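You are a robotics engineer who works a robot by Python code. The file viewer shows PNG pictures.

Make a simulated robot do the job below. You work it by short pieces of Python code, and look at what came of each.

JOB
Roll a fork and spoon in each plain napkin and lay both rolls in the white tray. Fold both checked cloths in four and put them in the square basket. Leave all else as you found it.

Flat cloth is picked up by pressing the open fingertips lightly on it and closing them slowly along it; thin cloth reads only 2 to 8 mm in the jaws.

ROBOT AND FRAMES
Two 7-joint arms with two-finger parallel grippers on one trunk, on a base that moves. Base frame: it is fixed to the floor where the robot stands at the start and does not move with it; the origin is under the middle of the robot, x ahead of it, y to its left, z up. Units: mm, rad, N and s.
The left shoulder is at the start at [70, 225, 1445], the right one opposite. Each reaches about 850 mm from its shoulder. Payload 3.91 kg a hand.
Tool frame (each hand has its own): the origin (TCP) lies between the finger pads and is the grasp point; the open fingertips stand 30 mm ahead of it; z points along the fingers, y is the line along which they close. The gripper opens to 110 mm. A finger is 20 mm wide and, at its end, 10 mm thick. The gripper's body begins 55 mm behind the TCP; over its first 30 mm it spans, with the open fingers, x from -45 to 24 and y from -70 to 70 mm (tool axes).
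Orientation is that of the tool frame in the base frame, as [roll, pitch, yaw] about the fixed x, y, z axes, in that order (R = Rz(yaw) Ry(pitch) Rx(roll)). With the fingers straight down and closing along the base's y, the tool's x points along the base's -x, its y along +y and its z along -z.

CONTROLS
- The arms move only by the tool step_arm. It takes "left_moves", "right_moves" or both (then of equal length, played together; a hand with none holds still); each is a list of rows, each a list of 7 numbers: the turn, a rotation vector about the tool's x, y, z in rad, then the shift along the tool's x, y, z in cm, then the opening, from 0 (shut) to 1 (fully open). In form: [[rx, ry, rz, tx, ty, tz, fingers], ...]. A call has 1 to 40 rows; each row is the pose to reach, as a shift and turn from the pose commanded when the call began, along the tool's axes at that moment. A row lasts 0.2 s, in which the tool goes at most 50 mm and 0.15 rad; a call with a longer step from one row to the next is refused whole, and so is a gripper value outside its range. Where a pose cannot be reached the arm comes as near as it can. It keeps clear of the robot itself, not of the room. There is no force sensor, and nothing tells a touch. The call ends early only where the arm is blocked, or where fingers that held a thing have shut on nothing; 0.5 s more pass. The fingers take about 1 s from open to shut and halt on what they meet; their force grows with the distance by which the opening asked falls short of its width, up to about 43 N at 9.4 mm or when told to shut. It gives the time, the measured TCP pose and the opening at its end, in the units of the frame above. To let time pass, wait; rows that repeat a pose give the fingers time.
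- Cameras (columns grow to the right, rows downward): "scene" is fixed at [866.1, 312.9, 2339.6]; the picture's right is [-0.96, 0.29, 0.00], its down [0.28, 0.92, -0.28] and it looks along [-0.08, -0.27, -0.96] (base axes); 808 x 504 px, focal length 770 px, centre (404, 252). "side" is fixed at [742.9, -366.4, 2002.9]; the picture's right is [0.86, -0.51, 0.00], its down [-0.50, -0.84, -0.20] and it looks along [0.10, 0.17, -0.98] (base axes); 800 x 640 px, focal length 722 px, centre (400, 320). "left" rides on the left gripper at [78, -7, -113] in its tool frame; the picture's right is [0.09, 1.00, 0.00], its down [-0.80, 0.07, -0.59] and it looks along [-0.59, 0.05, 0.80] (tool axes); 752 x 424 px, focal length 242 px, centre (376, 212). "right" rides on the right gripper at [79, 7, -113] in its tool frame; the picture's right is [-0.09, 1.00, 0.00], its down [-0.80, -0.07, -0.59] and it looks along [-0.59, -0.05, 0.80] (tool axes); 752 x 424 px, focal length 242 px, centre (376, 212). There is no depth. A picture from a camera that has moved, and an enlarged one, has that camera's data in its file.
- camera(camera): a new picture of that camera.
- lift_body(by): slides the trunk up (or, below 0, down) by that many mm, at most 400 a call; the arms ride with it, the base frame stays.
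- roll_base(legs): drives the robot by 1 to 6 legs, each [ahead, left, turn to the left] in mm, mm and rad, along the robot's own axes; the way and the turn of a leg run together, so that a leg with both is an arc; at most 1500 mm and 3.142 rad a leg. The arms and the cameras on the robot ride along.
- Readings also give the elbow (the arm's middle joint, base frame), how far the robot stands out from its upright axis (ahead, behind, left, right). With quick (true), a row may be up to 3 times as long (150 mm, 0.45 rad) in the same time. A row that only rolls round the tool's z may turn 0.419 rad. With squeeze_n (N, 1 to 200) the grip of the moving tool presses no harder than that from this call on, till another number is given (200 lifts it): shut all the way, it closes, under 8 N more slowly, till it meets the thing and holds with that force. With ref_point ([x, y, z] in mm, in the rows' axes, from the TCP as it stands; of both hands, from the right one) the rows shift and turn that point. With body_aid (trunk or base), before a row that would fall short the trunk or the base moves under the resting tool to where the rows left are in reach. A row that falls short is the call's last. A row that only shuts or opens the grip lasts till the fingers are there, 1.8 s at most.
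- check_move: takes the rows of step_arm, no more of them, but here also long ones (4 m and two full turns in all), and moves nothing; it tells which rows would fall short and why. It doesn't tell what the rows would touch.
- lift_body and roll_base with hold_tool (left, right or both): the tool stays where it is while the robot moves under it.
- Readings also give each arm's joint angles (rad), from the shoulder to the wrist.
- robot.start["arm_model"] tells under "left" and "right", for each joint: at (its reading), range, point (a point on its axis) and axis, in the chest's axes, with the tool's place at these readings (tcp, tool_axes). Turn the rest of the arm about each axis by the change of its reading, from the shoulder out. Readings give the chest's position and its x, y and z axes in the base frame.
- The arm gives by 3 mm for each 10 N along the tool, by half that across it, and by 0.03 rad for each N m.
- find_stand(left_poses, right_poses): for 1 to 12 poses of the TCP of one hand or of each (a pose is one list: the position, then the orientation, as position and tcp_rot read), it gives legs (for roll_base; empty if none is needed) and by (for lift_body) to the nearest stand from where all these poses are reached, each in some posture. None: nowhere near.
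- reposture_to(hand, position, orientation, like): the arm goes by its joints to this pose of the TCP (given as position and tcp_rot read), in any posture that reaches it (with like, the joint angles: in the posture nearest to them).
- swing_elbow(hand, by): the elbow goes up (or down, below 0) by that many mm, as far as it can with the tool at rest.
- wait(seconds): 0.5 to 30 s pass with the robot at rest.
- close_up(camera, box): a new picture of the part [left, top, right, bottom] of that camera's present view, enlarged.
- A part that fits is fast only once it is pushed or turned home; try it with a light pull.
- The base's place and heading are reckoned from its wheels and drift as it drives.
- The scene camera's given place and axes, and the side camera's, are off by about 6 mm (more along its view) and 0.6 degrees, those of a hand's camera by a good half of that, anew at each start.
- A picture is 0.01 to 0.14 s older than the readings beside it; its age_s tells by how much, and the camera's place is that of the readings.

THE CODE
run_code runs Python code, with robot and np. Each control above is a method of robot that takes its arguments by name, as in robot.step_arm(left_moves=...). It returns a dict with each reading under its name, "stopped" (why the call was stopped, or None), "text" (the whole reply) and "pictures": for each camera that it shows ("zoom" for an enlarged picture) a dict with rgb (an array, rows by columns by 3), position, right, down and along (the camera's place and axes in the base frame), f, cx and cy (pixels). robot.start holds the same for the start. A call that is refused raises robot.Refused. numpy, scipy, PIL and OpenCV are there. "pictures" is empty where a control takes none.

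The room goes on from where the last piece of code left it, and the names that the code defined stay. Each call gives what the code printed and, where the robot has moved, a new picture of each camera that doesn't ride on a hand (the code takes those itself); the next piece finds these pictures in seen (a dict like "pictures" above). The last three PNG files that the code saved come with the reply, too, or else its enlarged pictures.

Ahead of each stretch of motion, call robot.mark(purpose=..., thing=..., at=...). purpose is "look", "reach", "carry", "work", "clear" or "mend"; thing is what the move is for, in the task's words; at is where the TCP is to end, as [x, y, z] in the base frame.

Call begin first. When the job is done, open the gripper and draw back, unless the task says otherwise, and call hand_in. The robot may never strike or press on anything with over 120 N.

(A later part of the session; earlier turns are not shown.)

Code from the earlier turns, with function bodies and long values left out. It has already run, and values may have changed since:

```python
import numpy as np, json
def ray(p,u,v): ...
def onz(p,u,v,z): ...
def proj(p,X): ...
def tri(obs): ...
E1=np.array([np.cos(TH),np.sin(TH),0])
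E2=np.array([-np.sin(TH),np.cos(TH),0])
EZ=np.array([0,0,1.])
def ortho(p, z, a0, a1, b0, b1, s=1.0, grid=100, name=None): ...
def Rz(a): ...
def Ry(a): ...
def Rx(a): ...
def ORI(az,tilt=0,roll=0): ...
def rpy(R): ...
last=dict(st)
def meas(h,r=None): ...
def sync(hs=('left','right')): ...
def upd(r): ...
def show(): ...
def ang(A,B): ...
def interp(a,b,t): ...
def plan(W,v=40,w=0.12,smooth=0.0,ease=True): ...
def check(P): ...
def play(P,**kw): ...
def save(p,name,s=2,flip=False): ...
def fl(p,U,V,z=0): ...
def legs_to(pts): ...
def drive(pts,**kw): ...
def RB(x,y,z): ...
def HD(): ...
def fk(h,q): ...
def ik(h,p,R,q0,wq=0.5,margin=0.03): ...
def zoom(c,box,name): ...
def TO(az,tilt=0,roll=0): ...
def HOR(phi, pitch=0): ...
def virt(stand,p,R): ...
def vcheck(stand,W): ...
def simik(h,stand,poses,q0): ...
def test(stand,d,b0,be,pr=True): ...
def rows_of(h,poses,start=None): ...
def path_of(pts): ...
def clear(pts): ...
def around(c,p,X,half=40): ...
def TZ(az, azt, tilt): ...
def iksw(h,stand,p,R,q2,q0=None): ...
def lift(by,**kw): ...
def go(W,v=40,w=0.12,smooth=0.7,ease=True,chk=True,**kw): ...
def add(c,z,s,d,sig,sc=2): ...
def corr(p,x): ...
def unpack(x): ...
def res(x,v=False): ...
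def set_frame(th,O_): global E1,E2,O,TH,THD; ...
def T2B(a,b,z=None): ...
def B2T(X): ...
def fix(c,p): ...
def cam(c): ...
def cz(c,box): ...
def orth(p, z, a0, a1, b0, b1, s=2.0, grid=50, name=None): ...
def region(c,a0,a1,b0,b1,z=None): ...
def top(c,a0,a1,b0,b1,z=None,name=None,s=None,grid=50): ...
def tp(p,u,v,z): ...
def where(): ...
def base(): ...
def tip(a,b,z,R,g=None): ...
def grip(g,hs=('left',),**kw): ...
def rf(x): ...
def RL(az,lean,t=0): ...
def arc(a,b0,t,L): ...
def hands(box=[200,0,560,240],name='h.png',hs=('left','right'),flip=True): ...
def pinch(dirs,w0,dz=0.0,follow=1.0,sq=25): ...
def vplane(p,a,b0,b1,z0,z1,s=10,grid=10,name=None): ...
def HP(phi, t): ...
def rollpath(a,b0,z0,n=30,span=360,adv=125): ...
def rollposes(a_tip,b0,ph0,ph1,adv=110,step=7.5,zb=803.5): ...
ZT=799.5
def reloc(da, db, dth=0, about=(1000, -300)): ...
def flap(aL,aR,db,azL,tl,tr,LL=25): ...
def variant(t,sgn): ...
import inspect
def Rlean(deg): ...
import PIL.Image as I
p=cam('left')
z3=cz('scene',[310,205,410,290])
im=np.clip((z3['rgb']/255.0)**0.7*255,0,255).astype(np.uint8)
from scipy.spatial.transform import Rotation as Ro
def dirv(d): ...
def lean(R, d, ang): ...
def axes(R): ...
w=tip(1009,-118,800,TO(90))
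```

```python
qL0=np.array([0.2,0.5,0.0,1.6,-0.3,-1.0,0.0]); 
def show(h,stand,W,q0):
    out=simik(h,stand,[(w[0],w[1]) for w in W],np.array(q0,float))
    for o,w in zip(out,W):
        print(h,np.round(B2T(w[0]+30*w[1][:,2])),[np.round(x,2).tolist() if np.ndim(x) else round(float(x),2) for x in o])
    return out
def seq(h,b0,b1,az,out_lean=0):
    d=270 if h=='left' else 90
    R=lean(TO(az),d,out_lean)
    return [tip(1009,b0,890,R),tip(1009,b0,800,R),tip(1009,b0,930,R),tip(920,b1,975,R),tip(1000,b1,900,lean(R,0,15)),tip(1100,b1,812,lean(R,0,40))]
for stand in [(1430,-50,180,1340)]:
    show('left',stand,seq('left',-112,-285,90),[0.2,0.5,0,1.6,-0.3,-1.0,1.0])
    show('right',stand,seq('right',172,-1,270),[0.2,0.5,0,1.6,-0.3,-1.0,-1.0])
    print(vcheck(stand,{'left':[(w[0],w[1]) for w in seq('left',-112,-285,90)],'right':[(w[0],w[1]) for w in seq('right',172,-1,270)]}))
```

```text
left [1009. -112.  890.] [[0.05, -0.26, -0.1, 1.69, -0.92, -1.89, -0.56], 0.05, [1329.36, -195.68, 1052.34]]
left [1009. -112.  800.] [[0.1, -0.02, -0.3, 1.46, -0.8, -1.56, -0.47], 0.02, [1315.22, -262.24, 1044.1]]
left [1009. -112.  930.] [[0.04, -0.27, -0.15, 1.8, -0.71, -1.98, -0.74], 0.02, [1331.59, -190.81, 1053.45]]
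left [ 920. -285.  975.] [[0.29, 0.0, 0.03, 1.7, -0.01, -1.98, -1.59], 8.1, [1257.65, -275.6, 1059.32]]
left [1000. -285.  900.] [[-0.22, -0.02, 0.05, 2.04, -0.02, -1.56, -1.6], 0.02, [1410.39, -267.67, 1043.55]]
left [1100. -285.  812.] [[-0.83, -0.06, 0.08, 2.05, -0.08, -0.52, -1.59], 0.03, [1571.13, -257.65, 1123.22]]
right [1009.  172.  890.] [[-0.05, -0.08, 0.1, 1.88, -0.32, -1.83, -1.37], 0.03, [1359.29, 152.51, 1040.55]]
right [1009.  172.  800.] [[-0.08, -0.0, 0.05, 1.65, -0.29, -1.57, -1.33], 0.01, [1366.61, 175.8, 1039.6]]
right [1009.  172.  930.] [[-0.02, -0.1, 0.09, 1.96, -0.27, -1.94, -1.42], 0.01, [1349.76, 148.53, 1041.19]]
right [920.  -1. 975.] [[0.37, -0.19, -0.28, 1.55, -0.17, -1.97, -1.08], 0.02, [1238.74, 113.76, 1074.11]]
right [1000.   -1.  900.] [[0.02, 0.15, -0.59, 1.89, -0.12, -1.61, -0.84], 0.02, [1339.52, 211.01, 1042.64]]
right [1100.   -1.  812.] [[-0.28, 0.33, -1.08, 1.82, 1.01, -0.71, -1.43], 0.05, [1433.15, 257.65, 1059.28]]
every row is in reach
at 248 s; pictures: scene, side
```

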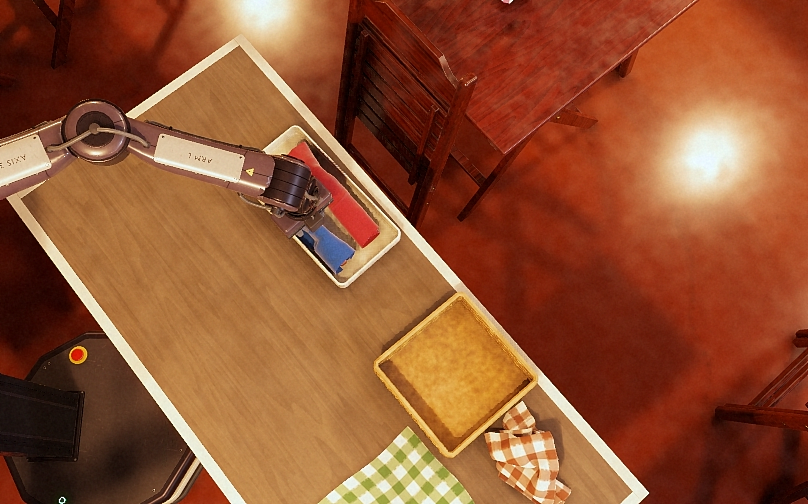

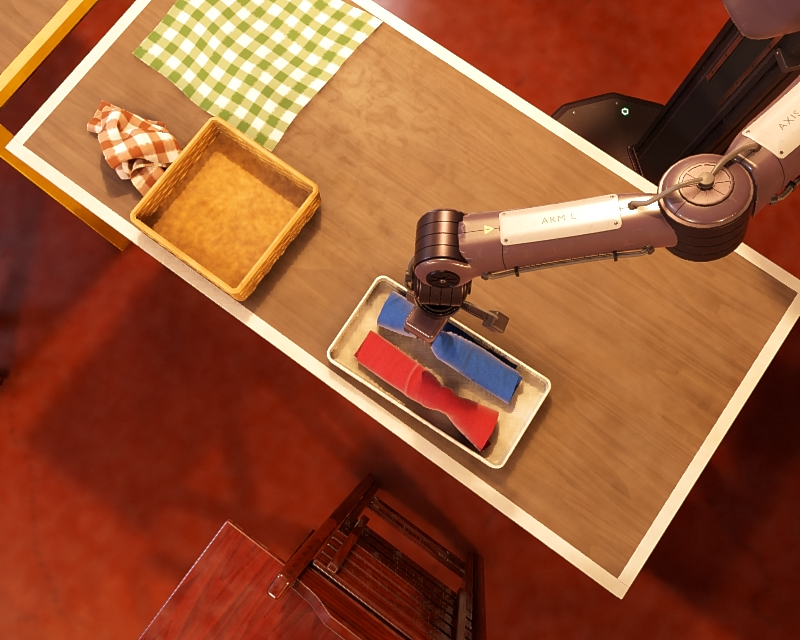

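```python
S1=(1430,-50,180)
def ride(stand,w,dz=0):
    # pose w (made for 'stand') expressed for the present stand
    A0,B0,H0=base()[:3]
    Rr=Ro.from_rotvec(EZ*np.radians(H0-stand[2])).as_matrix()
    c1=T2B(stand[0],stand[1],0); c0=T2B(A0,B0,0)
    return (c0+Rr@(w[0]-c1)+EZ*dz, Rr@w[1], w[2])
wl=ride(S1,tip(1009,-112,915,TO(90),34/110)); wr=ride(S1,tip(1009,172,915,TO(270),34/110))
print(B2T(wl[0]),B2T(wr[0]))
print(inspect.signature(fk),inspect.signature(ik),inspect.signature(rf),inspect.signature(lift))
print({k:(v if k not in('text','pictures') else '') for k,v in last.items()})
o=simik('left',(1430,-50,180,1360),[tip(1009,-112,915,TO(90))[:2]],np.array([0.2,0.3,0,1.6,-0.3,-1.5,-1.0]))
print(o)
qa=np.array([1.52,0.53,-1.93,0.82,-1.27,0.16,1.06]); qb=o[0][0]
for s in np.linspace(0,1,9):
    r=fk('left',qa+(qb-qa)*s); print(round(s,2),np.round(r[0]),np.round(r[1][:,2],2))
```

```text
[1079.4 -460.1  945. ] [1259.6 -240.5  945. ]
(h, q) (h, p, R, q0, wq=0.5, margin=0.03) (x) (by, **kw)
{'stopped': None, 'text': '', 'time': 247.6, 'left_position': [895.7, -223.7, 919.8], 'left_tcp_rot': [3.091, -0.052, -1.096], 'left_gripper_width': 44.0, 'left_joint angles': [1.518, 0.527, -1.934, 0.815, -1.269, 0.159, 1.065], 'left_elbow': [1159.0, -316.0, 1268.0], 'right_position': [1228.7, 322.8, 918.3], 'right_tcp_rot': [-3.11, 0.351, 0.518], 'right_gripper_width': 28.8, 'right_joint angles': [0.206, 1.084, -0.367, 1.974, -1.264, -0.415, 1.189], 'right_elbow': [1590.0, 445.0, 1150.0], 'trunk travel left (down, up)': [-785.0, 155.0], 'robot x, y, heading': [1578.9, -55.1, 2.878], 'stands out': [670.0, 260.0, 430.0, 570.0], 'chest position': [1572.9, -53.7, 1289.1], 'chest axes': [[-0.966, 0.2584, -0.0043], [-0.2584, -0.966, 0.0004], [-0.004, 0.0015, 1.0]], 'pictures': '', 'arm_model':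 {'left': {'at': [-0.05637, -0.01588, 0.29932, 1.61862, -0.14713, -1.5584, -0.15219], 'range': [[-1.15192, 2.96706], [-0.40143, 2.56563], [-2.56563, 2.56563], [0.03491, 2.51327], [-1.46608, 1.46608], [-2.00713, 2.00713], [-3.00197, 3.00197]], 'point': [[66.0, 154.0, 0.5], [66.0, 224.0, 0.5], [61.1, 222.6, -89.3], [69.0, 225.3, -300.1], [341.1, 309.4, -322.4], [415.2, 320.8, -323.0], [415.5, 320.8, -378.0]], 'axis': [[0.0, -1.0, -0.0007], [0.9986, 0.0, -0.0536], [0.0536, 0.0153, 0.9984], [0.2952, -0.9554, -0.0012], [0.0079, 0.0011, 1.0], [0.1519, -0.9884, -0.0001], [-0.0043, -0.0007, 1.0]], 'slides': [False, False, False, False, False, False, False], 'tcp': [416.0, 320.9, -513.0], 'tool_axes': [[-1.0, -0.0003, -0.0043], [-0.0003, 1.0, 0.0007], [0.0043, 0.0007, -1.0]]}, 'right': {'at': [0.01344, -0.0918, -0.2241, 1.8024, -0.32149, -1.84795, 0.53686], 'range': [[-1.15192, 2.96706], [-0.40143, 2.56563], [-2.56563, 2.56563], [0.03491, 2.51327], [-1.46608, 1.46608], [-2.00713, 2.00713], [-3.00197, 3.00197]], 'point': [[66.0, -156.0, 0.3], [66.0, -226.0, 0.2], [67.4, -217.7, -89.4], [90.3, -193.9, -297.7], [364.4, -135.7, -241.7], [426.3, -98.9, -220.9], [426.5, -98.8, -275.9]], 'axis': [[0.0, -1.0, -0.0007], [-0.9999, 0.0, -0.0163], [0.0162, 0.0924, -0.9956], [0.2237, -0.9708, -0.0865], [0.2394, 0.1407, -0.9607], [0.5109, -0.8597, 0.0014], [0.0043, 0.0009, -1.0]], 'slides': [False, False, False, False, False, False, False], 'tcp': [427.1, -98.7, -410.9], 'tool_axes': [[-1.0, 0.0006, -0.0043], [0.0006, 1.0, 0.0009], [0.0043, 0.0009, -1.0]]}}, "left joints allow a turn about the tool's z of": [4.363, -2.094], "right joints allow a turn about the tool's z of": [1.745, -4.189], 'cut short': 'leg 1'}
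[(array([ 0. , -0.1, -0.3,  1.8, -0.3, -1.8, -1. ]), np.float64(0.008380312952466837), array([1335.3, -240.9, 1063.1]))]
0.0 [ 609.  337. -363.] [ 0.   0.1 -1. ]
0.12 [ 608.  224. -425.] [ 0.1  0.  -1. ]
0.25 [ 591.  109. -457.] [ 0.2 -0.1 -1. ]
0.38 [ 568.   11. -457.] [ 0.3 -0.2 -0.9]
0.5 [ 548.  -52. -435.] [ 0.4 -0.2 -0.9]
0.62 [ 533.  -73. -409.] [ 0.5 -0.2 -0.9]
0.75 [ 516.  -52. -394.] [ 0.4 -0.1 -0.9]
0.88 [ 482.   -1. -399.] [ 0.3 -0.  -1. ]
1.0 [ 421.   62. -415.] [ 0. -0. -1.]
at 248 s; pictures: none, as the robot has not moved
```

```python
robot.mark(purpose='reach',thing='green checked cloth',at=[float(x) for x in T2B(1009,-112,945)])
lift(70)
def rpy(R): return [float(x) for x in Ro.from_matrix(R).as_euler('xyz')]
r=upd(robot.reposture_to(hand='left',position=[float(x) for x in wl[0]],orientation=rpy(wl[1]),like=[float(x) for x in qb]))
sync()
print(where())
go({'right':[wr],'left':[(wl[0],wl[1],34/110)]},v=40,w=0.14)
print(where())
print(clear([(1444,-679),(1490,-360),(1430,-50)]))
```

```text
left TCP [1080.8 -460.2  944.4] tip [1080.9 -460.2  914.4] err [0. 0. 0.] w 44.0 q [0.01, -0.09, -0.33, 1.79, -0.31, -1.84, -0.94] elb [1251.4 -768.8 1061. ]
right TCP [1280.9 -190.3  988.1] tip [1270.6 -190.3  959.9] err [0. 0. 0.] w 28.8 q [0.21, 1.08, -0.37, 1.97, -1.27, -0.42, 1.19] elb [1658.5 -228.3 1218. ]
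t 252.6 base [1444.2 -679.2  140.6] chest z 1359.0 None
None
left TCP [1077.9 -459.8  946. ] tip [1077.7 -459.8  916. ] err [-1.5  0.2  1. ] w 34.0 q [0.01, -0.09, -0.33, 1.79, -0.32, -1.84, -0.94] elb [1250.1 -769.3 1062. ]
right TCP [1259.7 -240.4  945.2] tip [1259.5 -240.4  915.2] err [0.1 0.2 0.2] w 34.8 q [0.93, 0.88, -1.25, 1.78, -1.46, -0.42, 0.81] elb [1541.3 -184.3 1242. ]
t 255.5 base [1444.2 -679.2  140.6] chest z 1359.4 None
None
Traceback (most recent call last):
  File "code89", line 9, in <module>
    print(clear([(1444,-679),(1490,-360),(1430,-50)]))
          ~~~~~^^^^^^^^^^^^^^^^^^^^^^^^^^^^^^^^^^^^^^
  File "code19", line 9, in clear
    Q=path_of(pts);obs={'legNR':(1150,1195,-985,-935),'legFR':(600,670,-985,-935),'legNL':(1130,1190,180,230),'D2foot':(410,970,-1860,-1795),'chair3':(1100,1540,-2260,-1860),'chair1':(200,490,-980,-560),'yleg':(1130,1210,340,400)}
  File "code19", line 4, in path_of
    for x,y,dh in legs_to(pts):
                  ~~~~~~~^^^^^
  File "code10", line 7, in legs_to
    for A,B,H in pts:
        ^^^^^
ValueError: not enough values to unpack (expected 3, got 2)
at 256 s; pictures: scene, side
```

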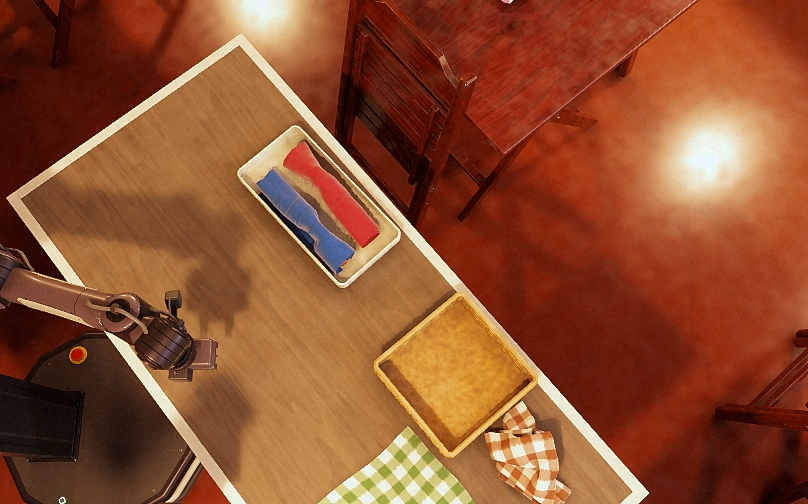

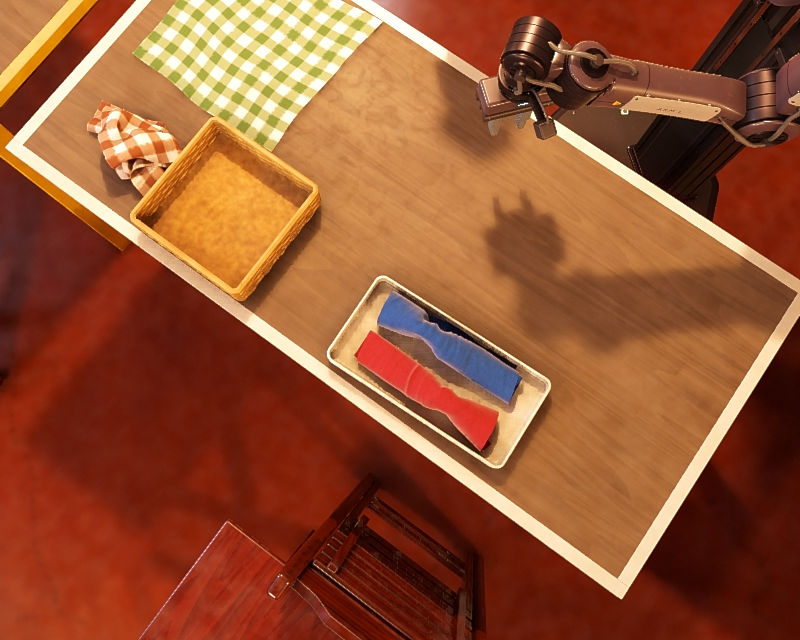

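```python
print(clear([S1])); print(legs_to([S1]))
q=top('scene',570,860,-820,-380,ZT+20,name='sc.png')
```

```text
legNR 369; legFR 823; legNL 332; D2foot 1225; chair3 1193; chair1 958; yleg 448; [1430.  -50.  180.]
None
[[229.81345082572727, -599.3522290028927, 0.6871472257072934]]
at 256 s; pictures: sc.png
```

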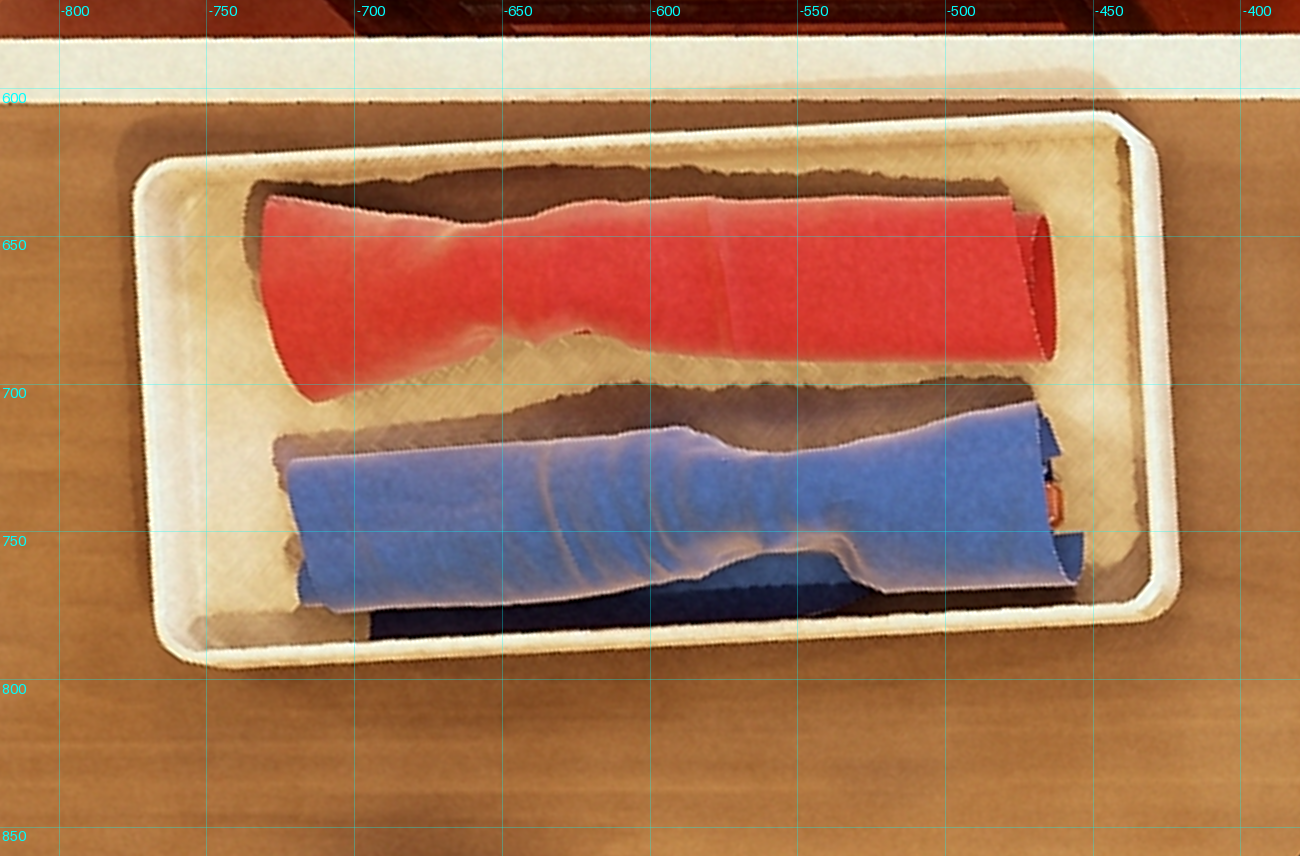

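```python
robot.mark(purpose='reach',thing='green checked cloth',at=[float(x) for x in T2B(1009,-112,945)])
drive([S1])
print(where())
pl=cam('left'); pr=cam('right')
orth(pl,ZT+1.5,800,1220,-260,240,s=2.2,grid=50,name='ol.png')
orth(pr,ZT+1.5,800,1220,-200,300,s=2.2,grid=50,name='or.png')
q=top('side',800,1220,-260,240,ZT+1.5,name='g.png',s=2.2)
```

```text
legs [[229.81, -599.35, 0.69]]
base [1439.1  -43.  -181.1] None
left TCP [1016.   -98.3  945.7] tip [1015.9  -98.4  915.7] err [0. 0. 0.] w 34.0 q [0.01, -0.09, -0.33, 1.79, -0.32, -1.84, -0.93] elb [1342.8 -235.2 1062. ]
right TCP [1021.9  185.6  944.9] tip [1021.9  185.5  914.9] err [0. 0. 0.] w 34.8 q [0.93, 0.88, -1.25, 1.78, -1.46, -0.42, 0.81] elb [1207.5  403.9 1242. ]
t 259.9 base [1439.1  -43.  -181.1] chest z 1359.4 None
None
at 260 s; pictures: scene, side, ol.png, or.png, g.png
```

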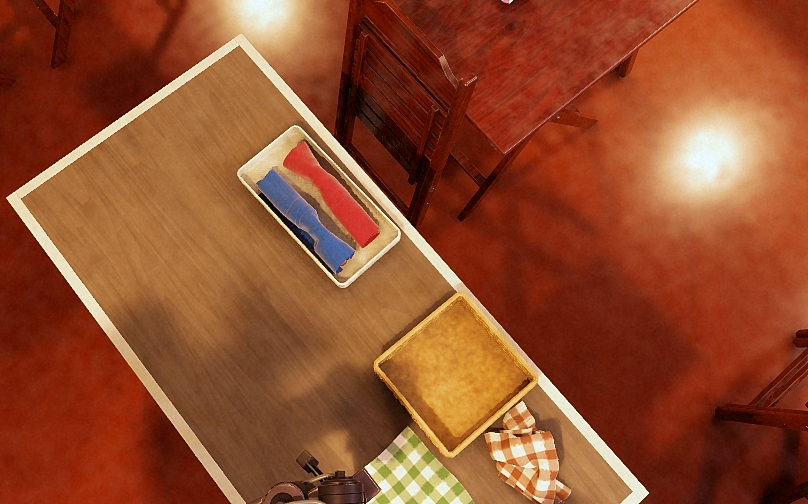

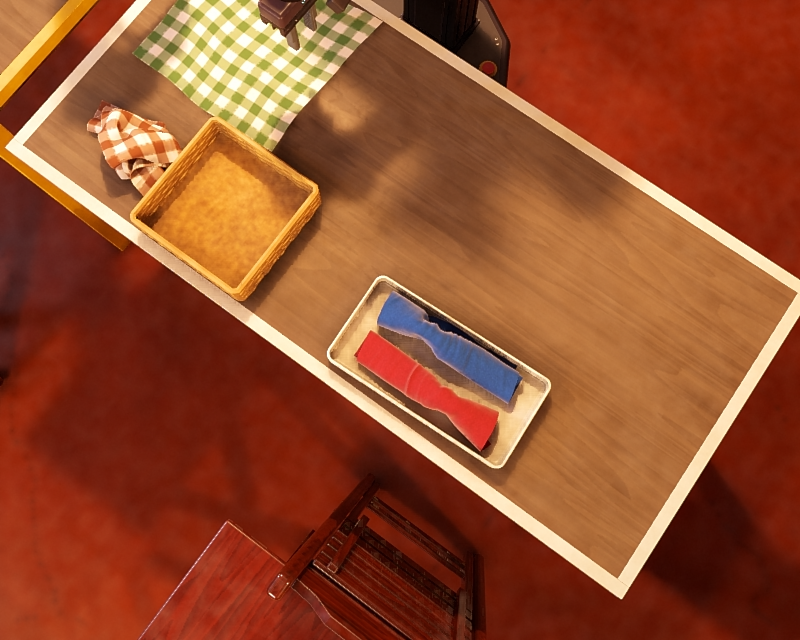

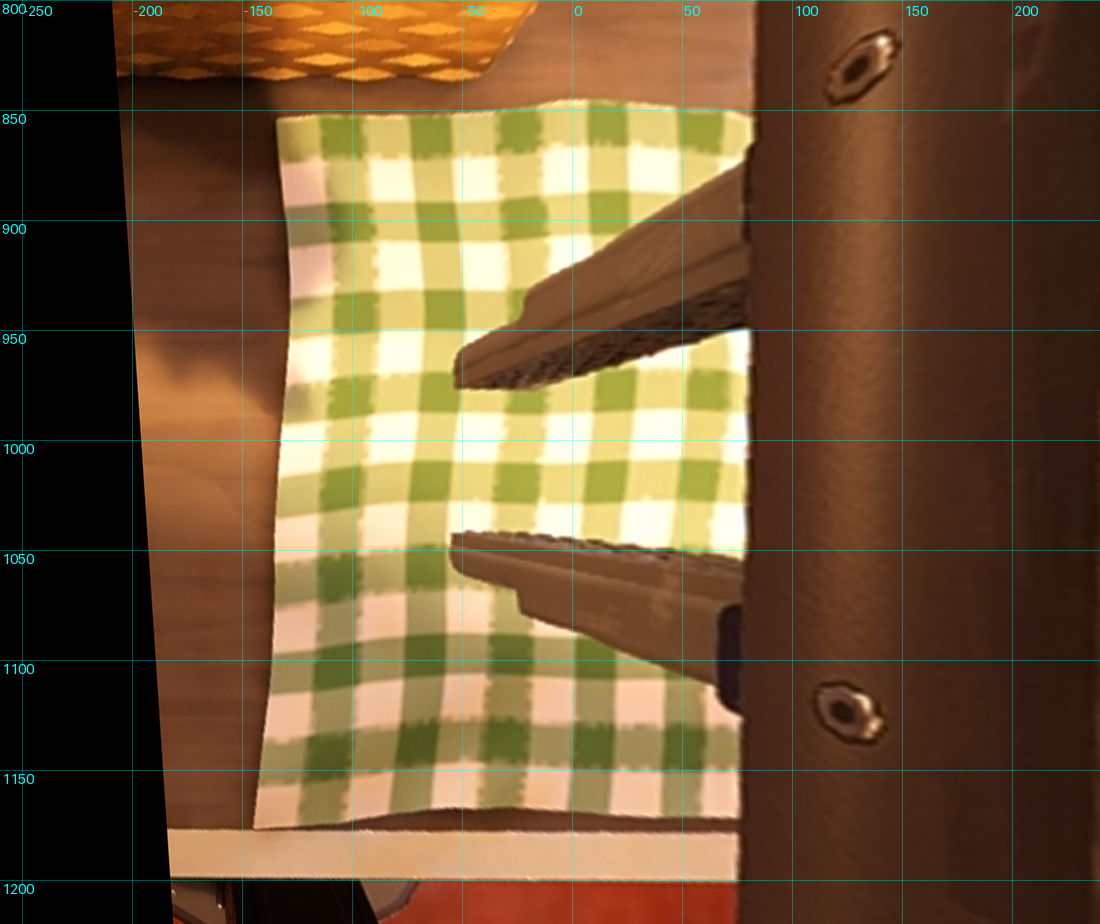

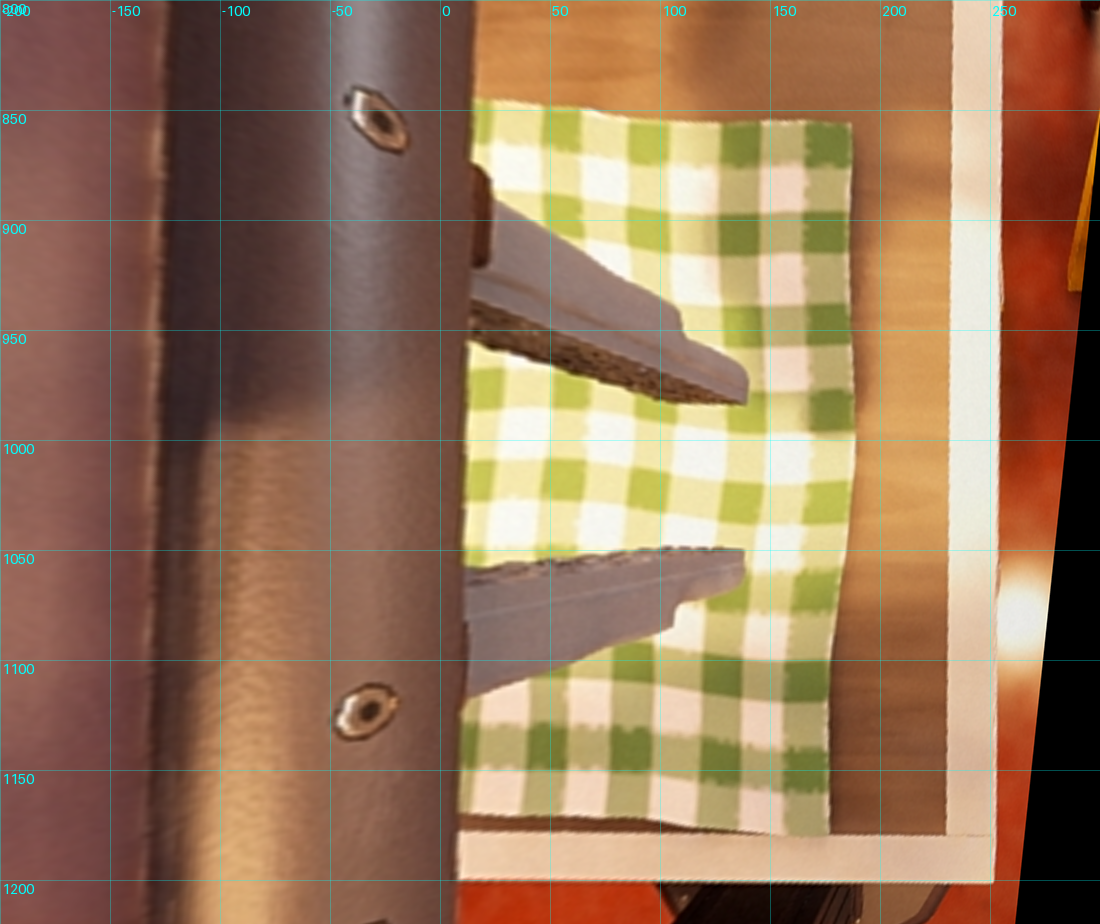

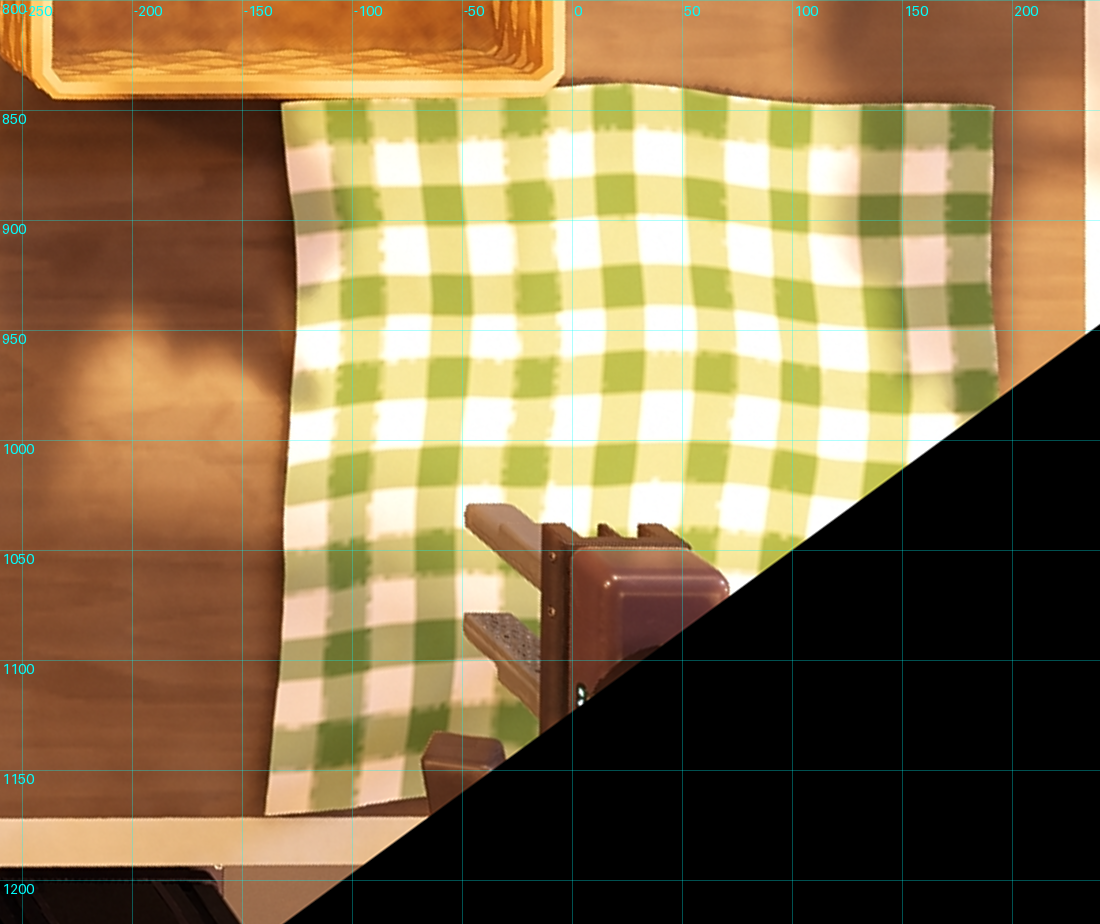

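```python
pL=T2B(1013,-114,0); pR=T2B(1018,167,0)
reloc(-7,4,0)
print(B2T(pL),B2T(pR),base())
print(np.round(B2T(tp(pl,376,212,ZT)) if False else 0))
aL,bL=B2T(pL)[:2]; aR,bR=B2T(pR)[:2]
th=np.degrees(np.arctan2(aR-aL,bR-bL)); print(th)
RLf=TO(90-th); RRf=TO(270-th)
W={'left':[tip(aL,bL,830,RLf,34/110),tip(aL,bL,803,RLf,34/110)],'right':[tip(aR,bR,830,RRf,34/110),tip(aR,bR,803,RRf,34/110)]}
print(check(plan(W,v=35))['text'])
```

```text
[1020. -118.    0.] [1025.  163.    0.] (np.float64(1446.138069610221), np.float64(-46.98550178062264), np.float64(-181.08643790310853))
0
1.0193902814550555
5 rows: every row is in reach
every row is in reach
at 260 s; pictures: scene, side
```

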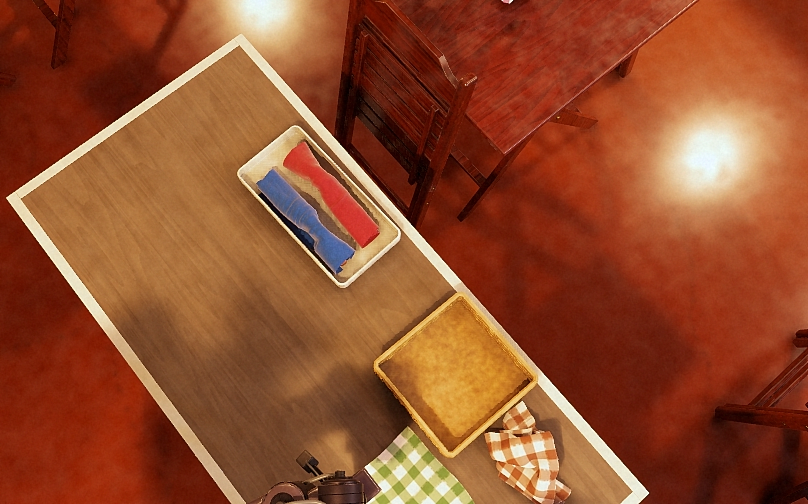

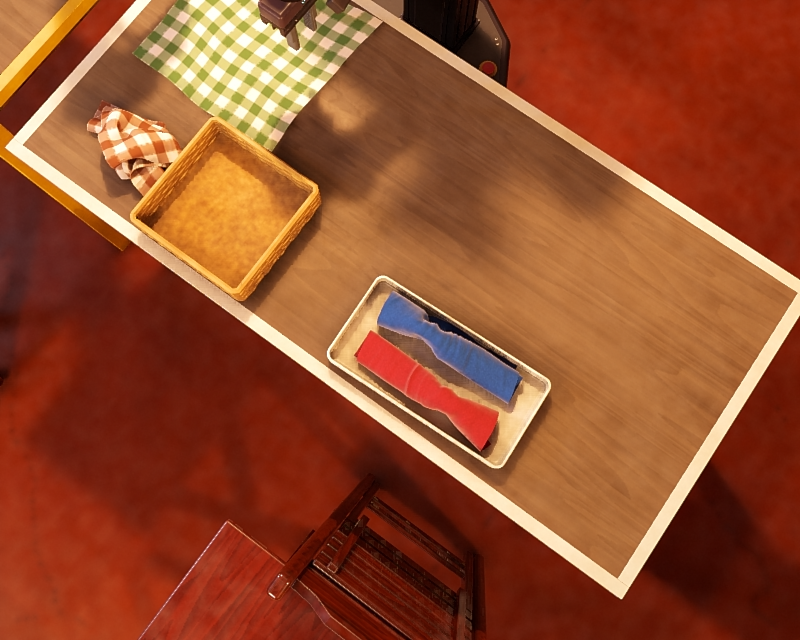

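```python
reloc(14,-8,0)
print(B2T(pL),B2T(pR),base())
aL,bL=B2T(pL)[:2]; aR,bR=B2T(pR)[:2]
robot.mark(purpose='reach',thing='green checked cloth',at=[float(x) for x in T2B(aL,bL,829)])
W={'left':[tip(aL,bL,830,RLf,34/110),tip(aL,bL,805,RLf,34/110),tip(aL,bL,799,RLf,34/110)],'right':[tip(aR,bR,830,RRf,34/110),tip(aR,bR,805,RRf,34/110),tip(aR,bR,799,RRf,34/110)]}
go(W,v=[35,15,4])
where()
hands([250,60,500,260])
```

```text
[1006. -110.    0.] [1011.  171.    0.] (np.float64(1432.138069610221), np.float64(-38.98550178062268), np.float64(-181.08643790310853))
left TCP [1006.3 -110.4  831.4] tip [1006.3 -110.3  801.4] err [ 0.3 -0.4  2.4] w 34.0 q [0.03, 0.0, -0.35, 1.5, -0.31, -1.52, -0.91] elb [1332.  -259.1 1059.1]
right TCP [1010.7  170.2  831.8] tip [1010.6  170.2  801.8] err [-0.3 -0.8  2.8] w 33.8 q [0.89, 0.73, -1.49, 1.49, -1.11, -0.45, 0.63] elb [1183.1  374.1 1211. ]
t 261.9 base [1432.1  -38.9 -181.1] chest z 1358.7 None
at 262 s; pictures: scene, side, h.png
```

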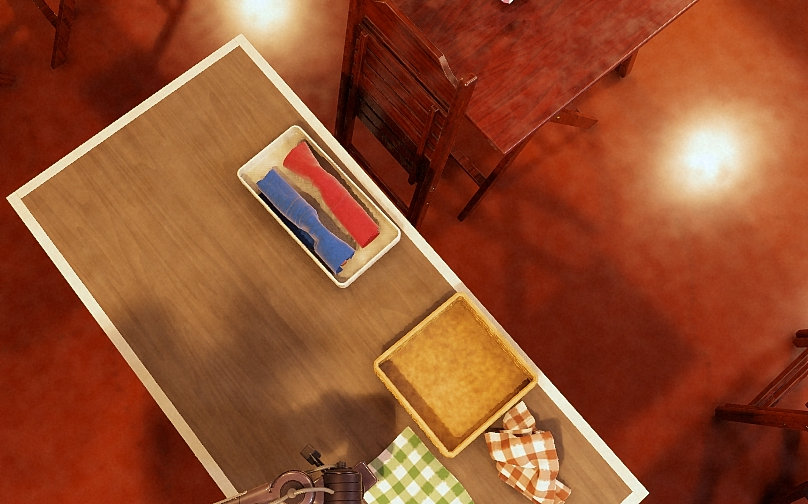

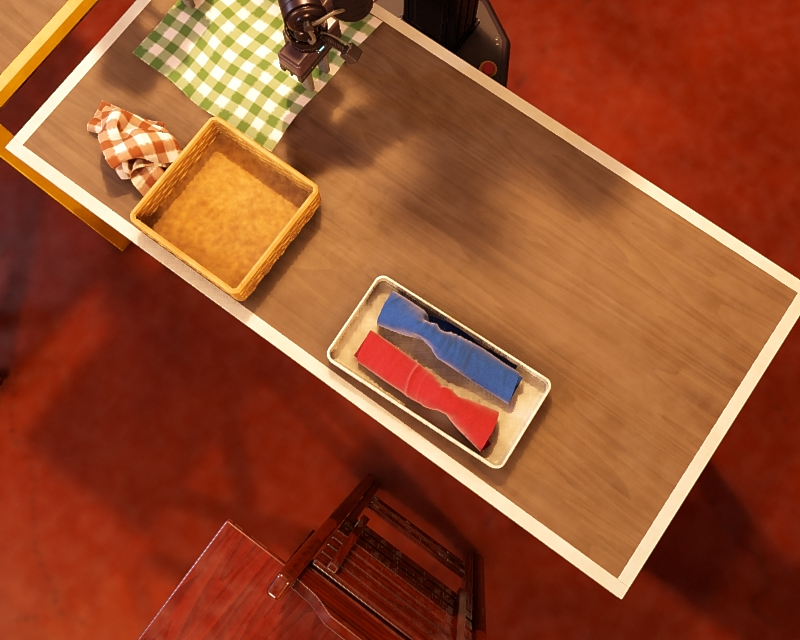

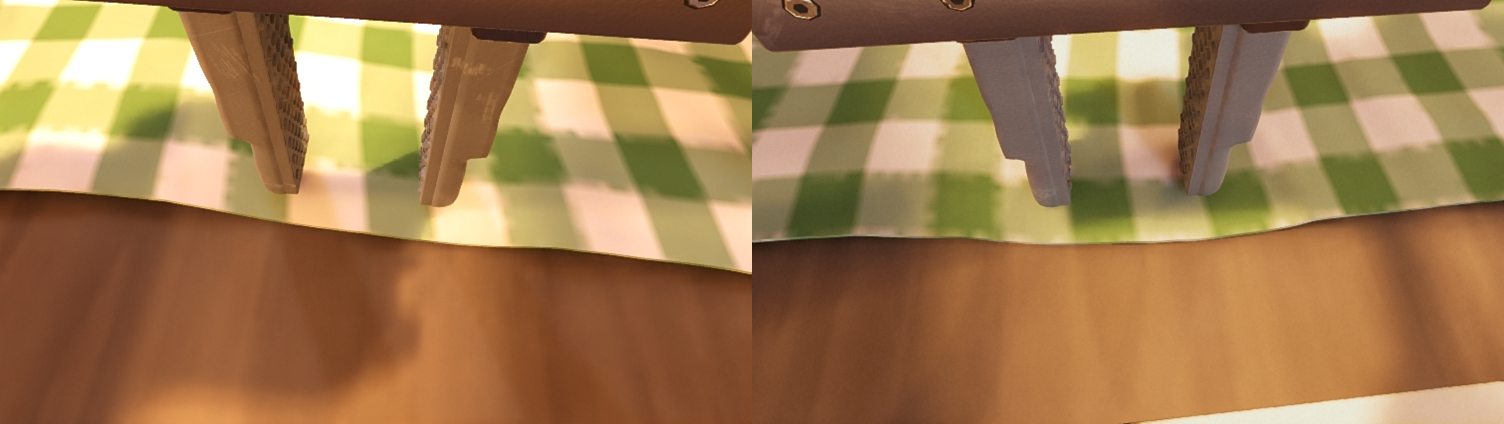

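```python
robot.mark(purpose='work',thing='green checked cloth',at=[float(x) for x in T2B(aL,bL,829)])
pinch({'left':E1,'right':E1},34,follow=0)
where()
hands([250,60,500,260])
```

```text
left TCP [1005.6 -110.4  831.4] tip [1005.4 -110.4  801.4] err [-0.4 -0.4  2.4] w 2.5 q [0.03, 0.01, -0.35, 1.5, -0.31, -1.52, -0.91] elb [1331.6 -260.  1059. ]
right TCP [1010.5  170.   831.8] tip [1010.3  170.   801.8] err [-0.5 -1.   2.8] w 2.5 q [0.89, 0.73, -1.49, 1.49, -1.11, -0.46, 0.63] elb [1183.1  374.1 1211. ]
t 275.3 base [1432.1  -38.9 -181.1] chest z 1358.6 None
at 275 s; pictures: scene, side, h.png
```

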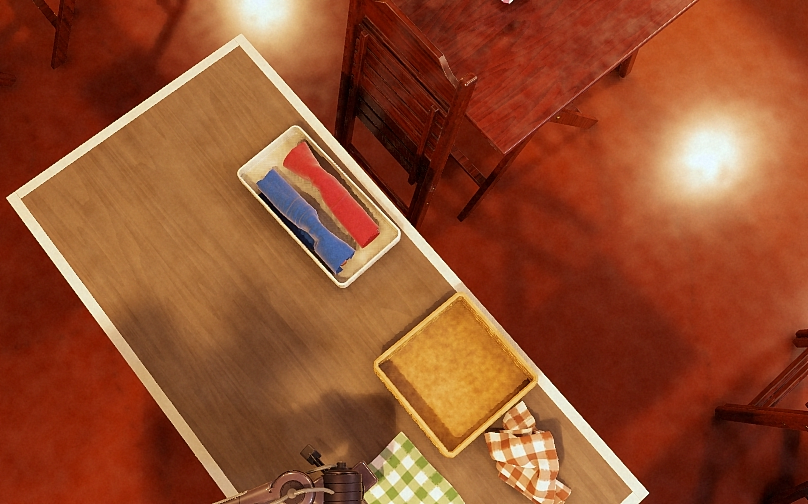

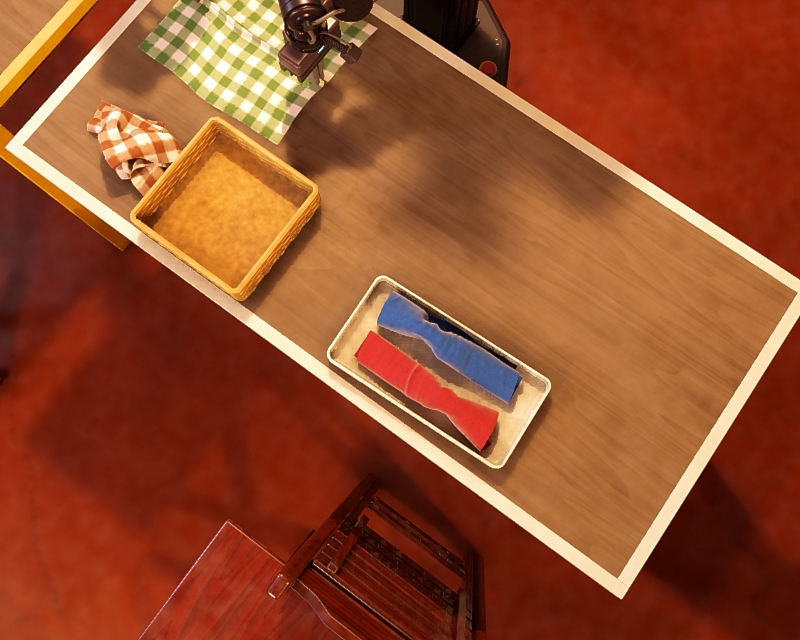

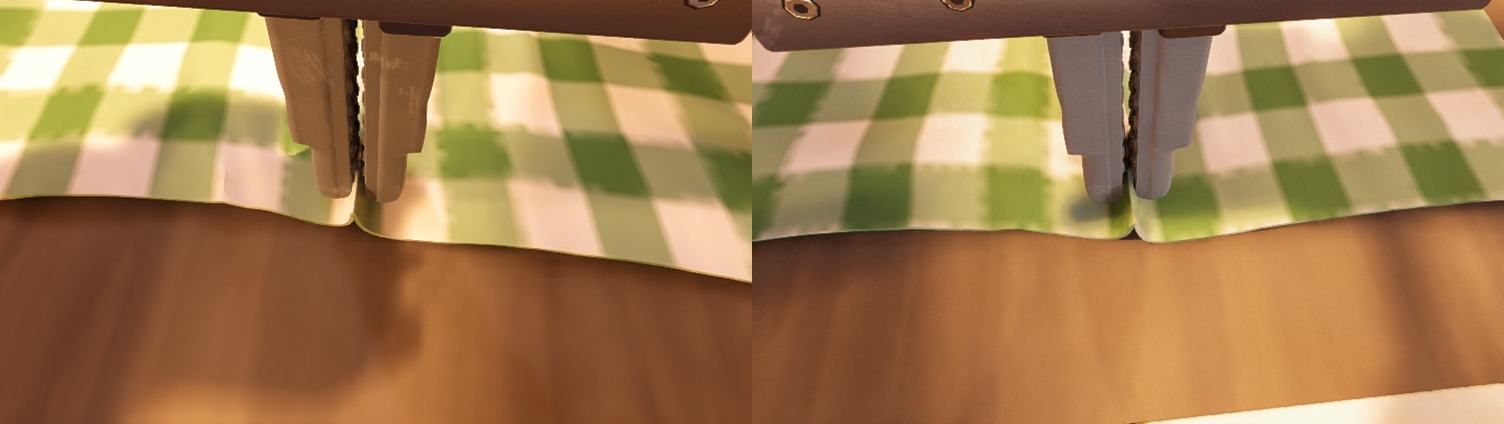

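```python
def two(a,bc,z,ln=0,sep=282,g=None):
    return tip(a,bc-sep/2,z,lean(TO(90),0,ln),g), tip(a,bc+sep/2,z,lean(TO(270),0,ln),g)
def goto2(L,**kw):
    return go({'left':[x[0] for x in L],'right':[x[1] for x in L]},**kw)
robot.mark(purpose='work',thing='green checked cloth',at=[float(x) for x in T2B(915,-286,995)])
L=[(tip(aL,bL-0.5,850,RLf),tip(aR,bR+0.5,850,RRf)),two(1006,28,935,3),two(985,-10,966,6),two(915,-145,964,6)]
P=plan({'left':[x[0] for x in L],'right':[x[1] for x in L]},v=[20,25,25,30],smooth=0.7)
print(check(P)['text'])
L2=[two(985,-145,925,10),two(1080,-145,830,30),two(1115,-145,814,42)]
P2=plan({'left':[x[0] for x in L+L2],'right':[x[1] for x in L+L2]},v=45,smooth=0.7)
print(check(P2)['text'])
```

```text
15 rows: every row is in reach
every row is in reach
16 rows: every row is in reach
every row is in reach
at 275 s; pictures: scene, side
```

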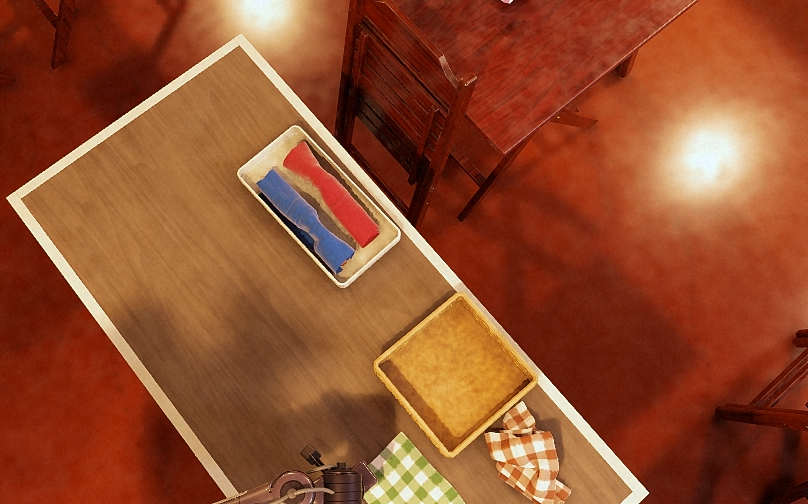

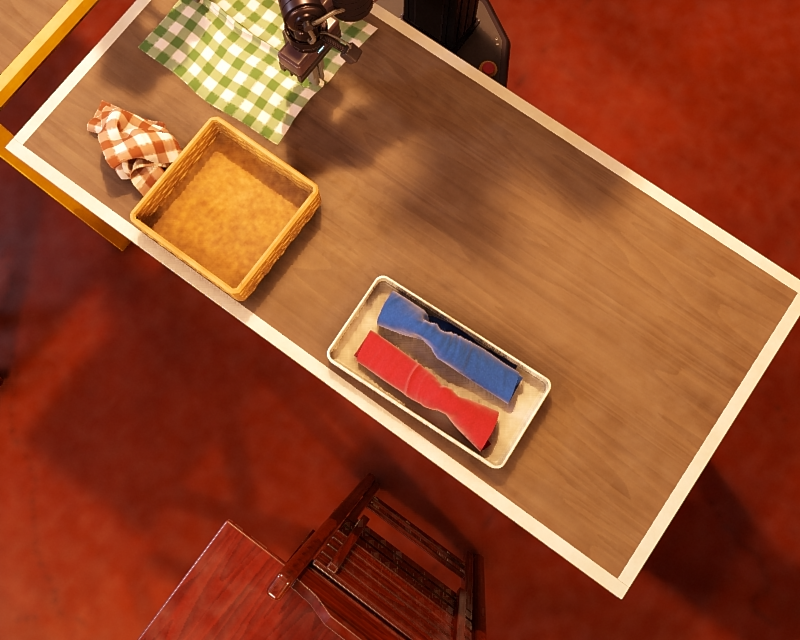

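```python
play(P)
where()
hands([200,0,560,260])
```

```text
left TCP [ 918.1 -287.   993.1] tip [ 915.  -287.   963.3] err [-0.1 -1.  -0.7] w 2.2 q [0.21, -0.09, 0.22, 1.76, -0.39, -1.86, -1.39] elb [1276.7 -240.7 1071. ]
right TCP [918.2  -5.8 994.2] tip [915.   -5.7 964.4] err [ 0.  -1.8  0.4] w 2.5 q [1.5, 0.24, -1.81, 1.4, -1.27, -0.13, 1.15] elb [1071.1  242.5 1334. ]
t 279.4 base [1432.1  -38.9 -181.1] chest z 1358.6 None
at 280 s; pictures: scene, side, h.png
```

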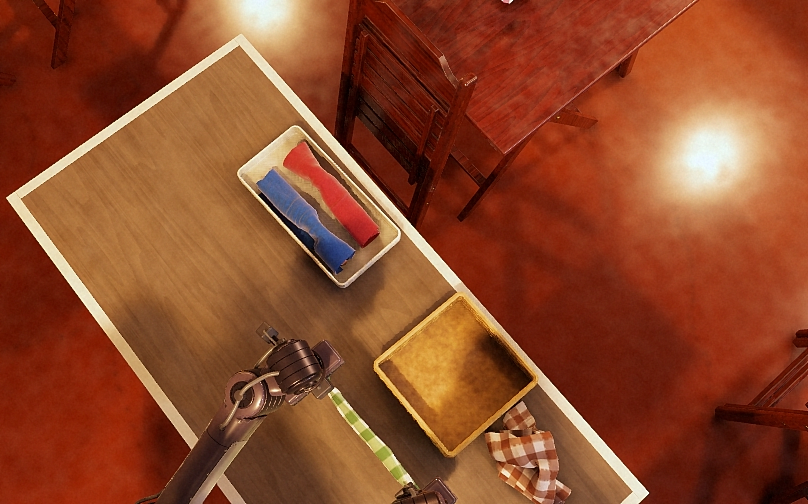

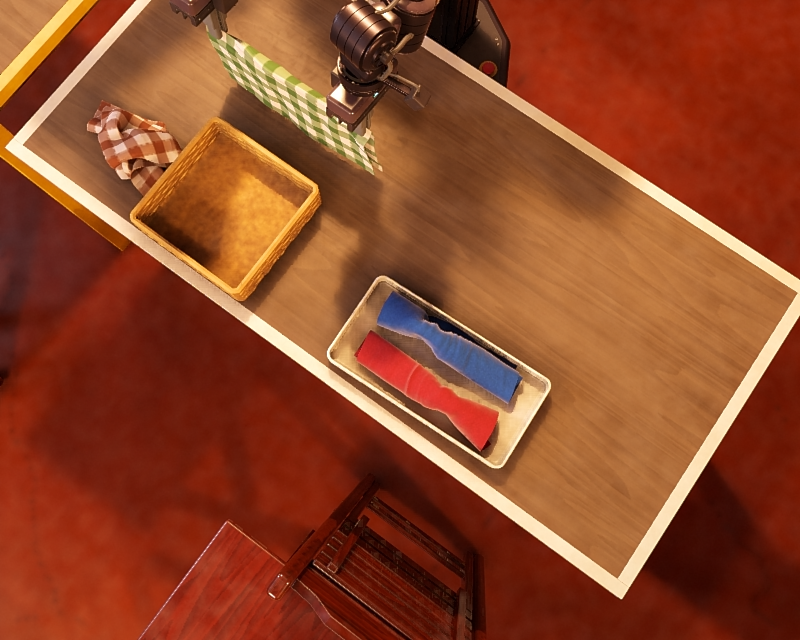

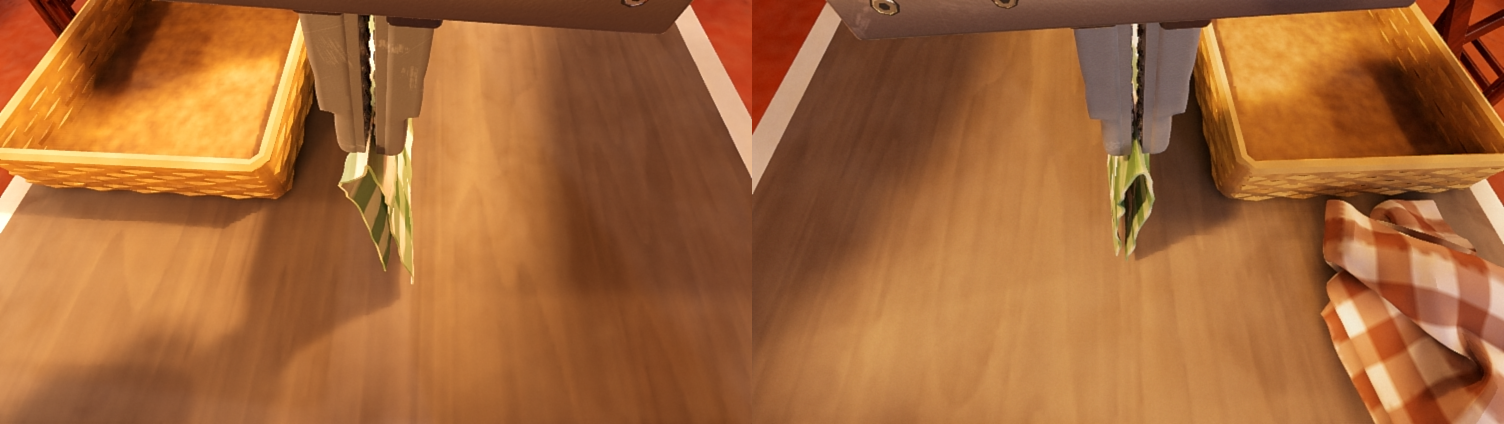

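```python
robot.mark(purpose='work',thing='green checked cloth',at=[float(x) for x in T2B(1128,-286,835)])
L2=[two(932,-145,950,7),two(995,-145,918,12),two(1070,-145,840,28),two(1108,-145,813.5,42)]
goto2(L2,v=[15,18,22,14],w=0.1)
where()
hands([130,0,630,300])
q=top('side',850,1220,-350,70,ZT+3,name='g.png',s=2.5)
```

```text
left TCP [1128.6 -286.   835.6] tip [1108.6 -286.   813.2] err [ 0.5 -0.  -0.2] w 2.5 q [-0.87, 0.17, -0.03, 1.99, 0.04, -0.4, -1.41] elb [1569.8 -318.  1153. ]
right TCP [1128.3   -4.4  835.1] tip [1108.3   -4.4  812.7] err [ 0.2 -0.4 -0.7] w 2.5 q [1.04, 0.12, -2.3, 1.75, -0.89, -1.38, 1.61] elb [1113.2  209.2 1197. ]
t 285.0 base [1432.1  -38.9 -181.1] chest z 1359.3 None
at 285 s; pictures: scene, side, h.png, g.png
```

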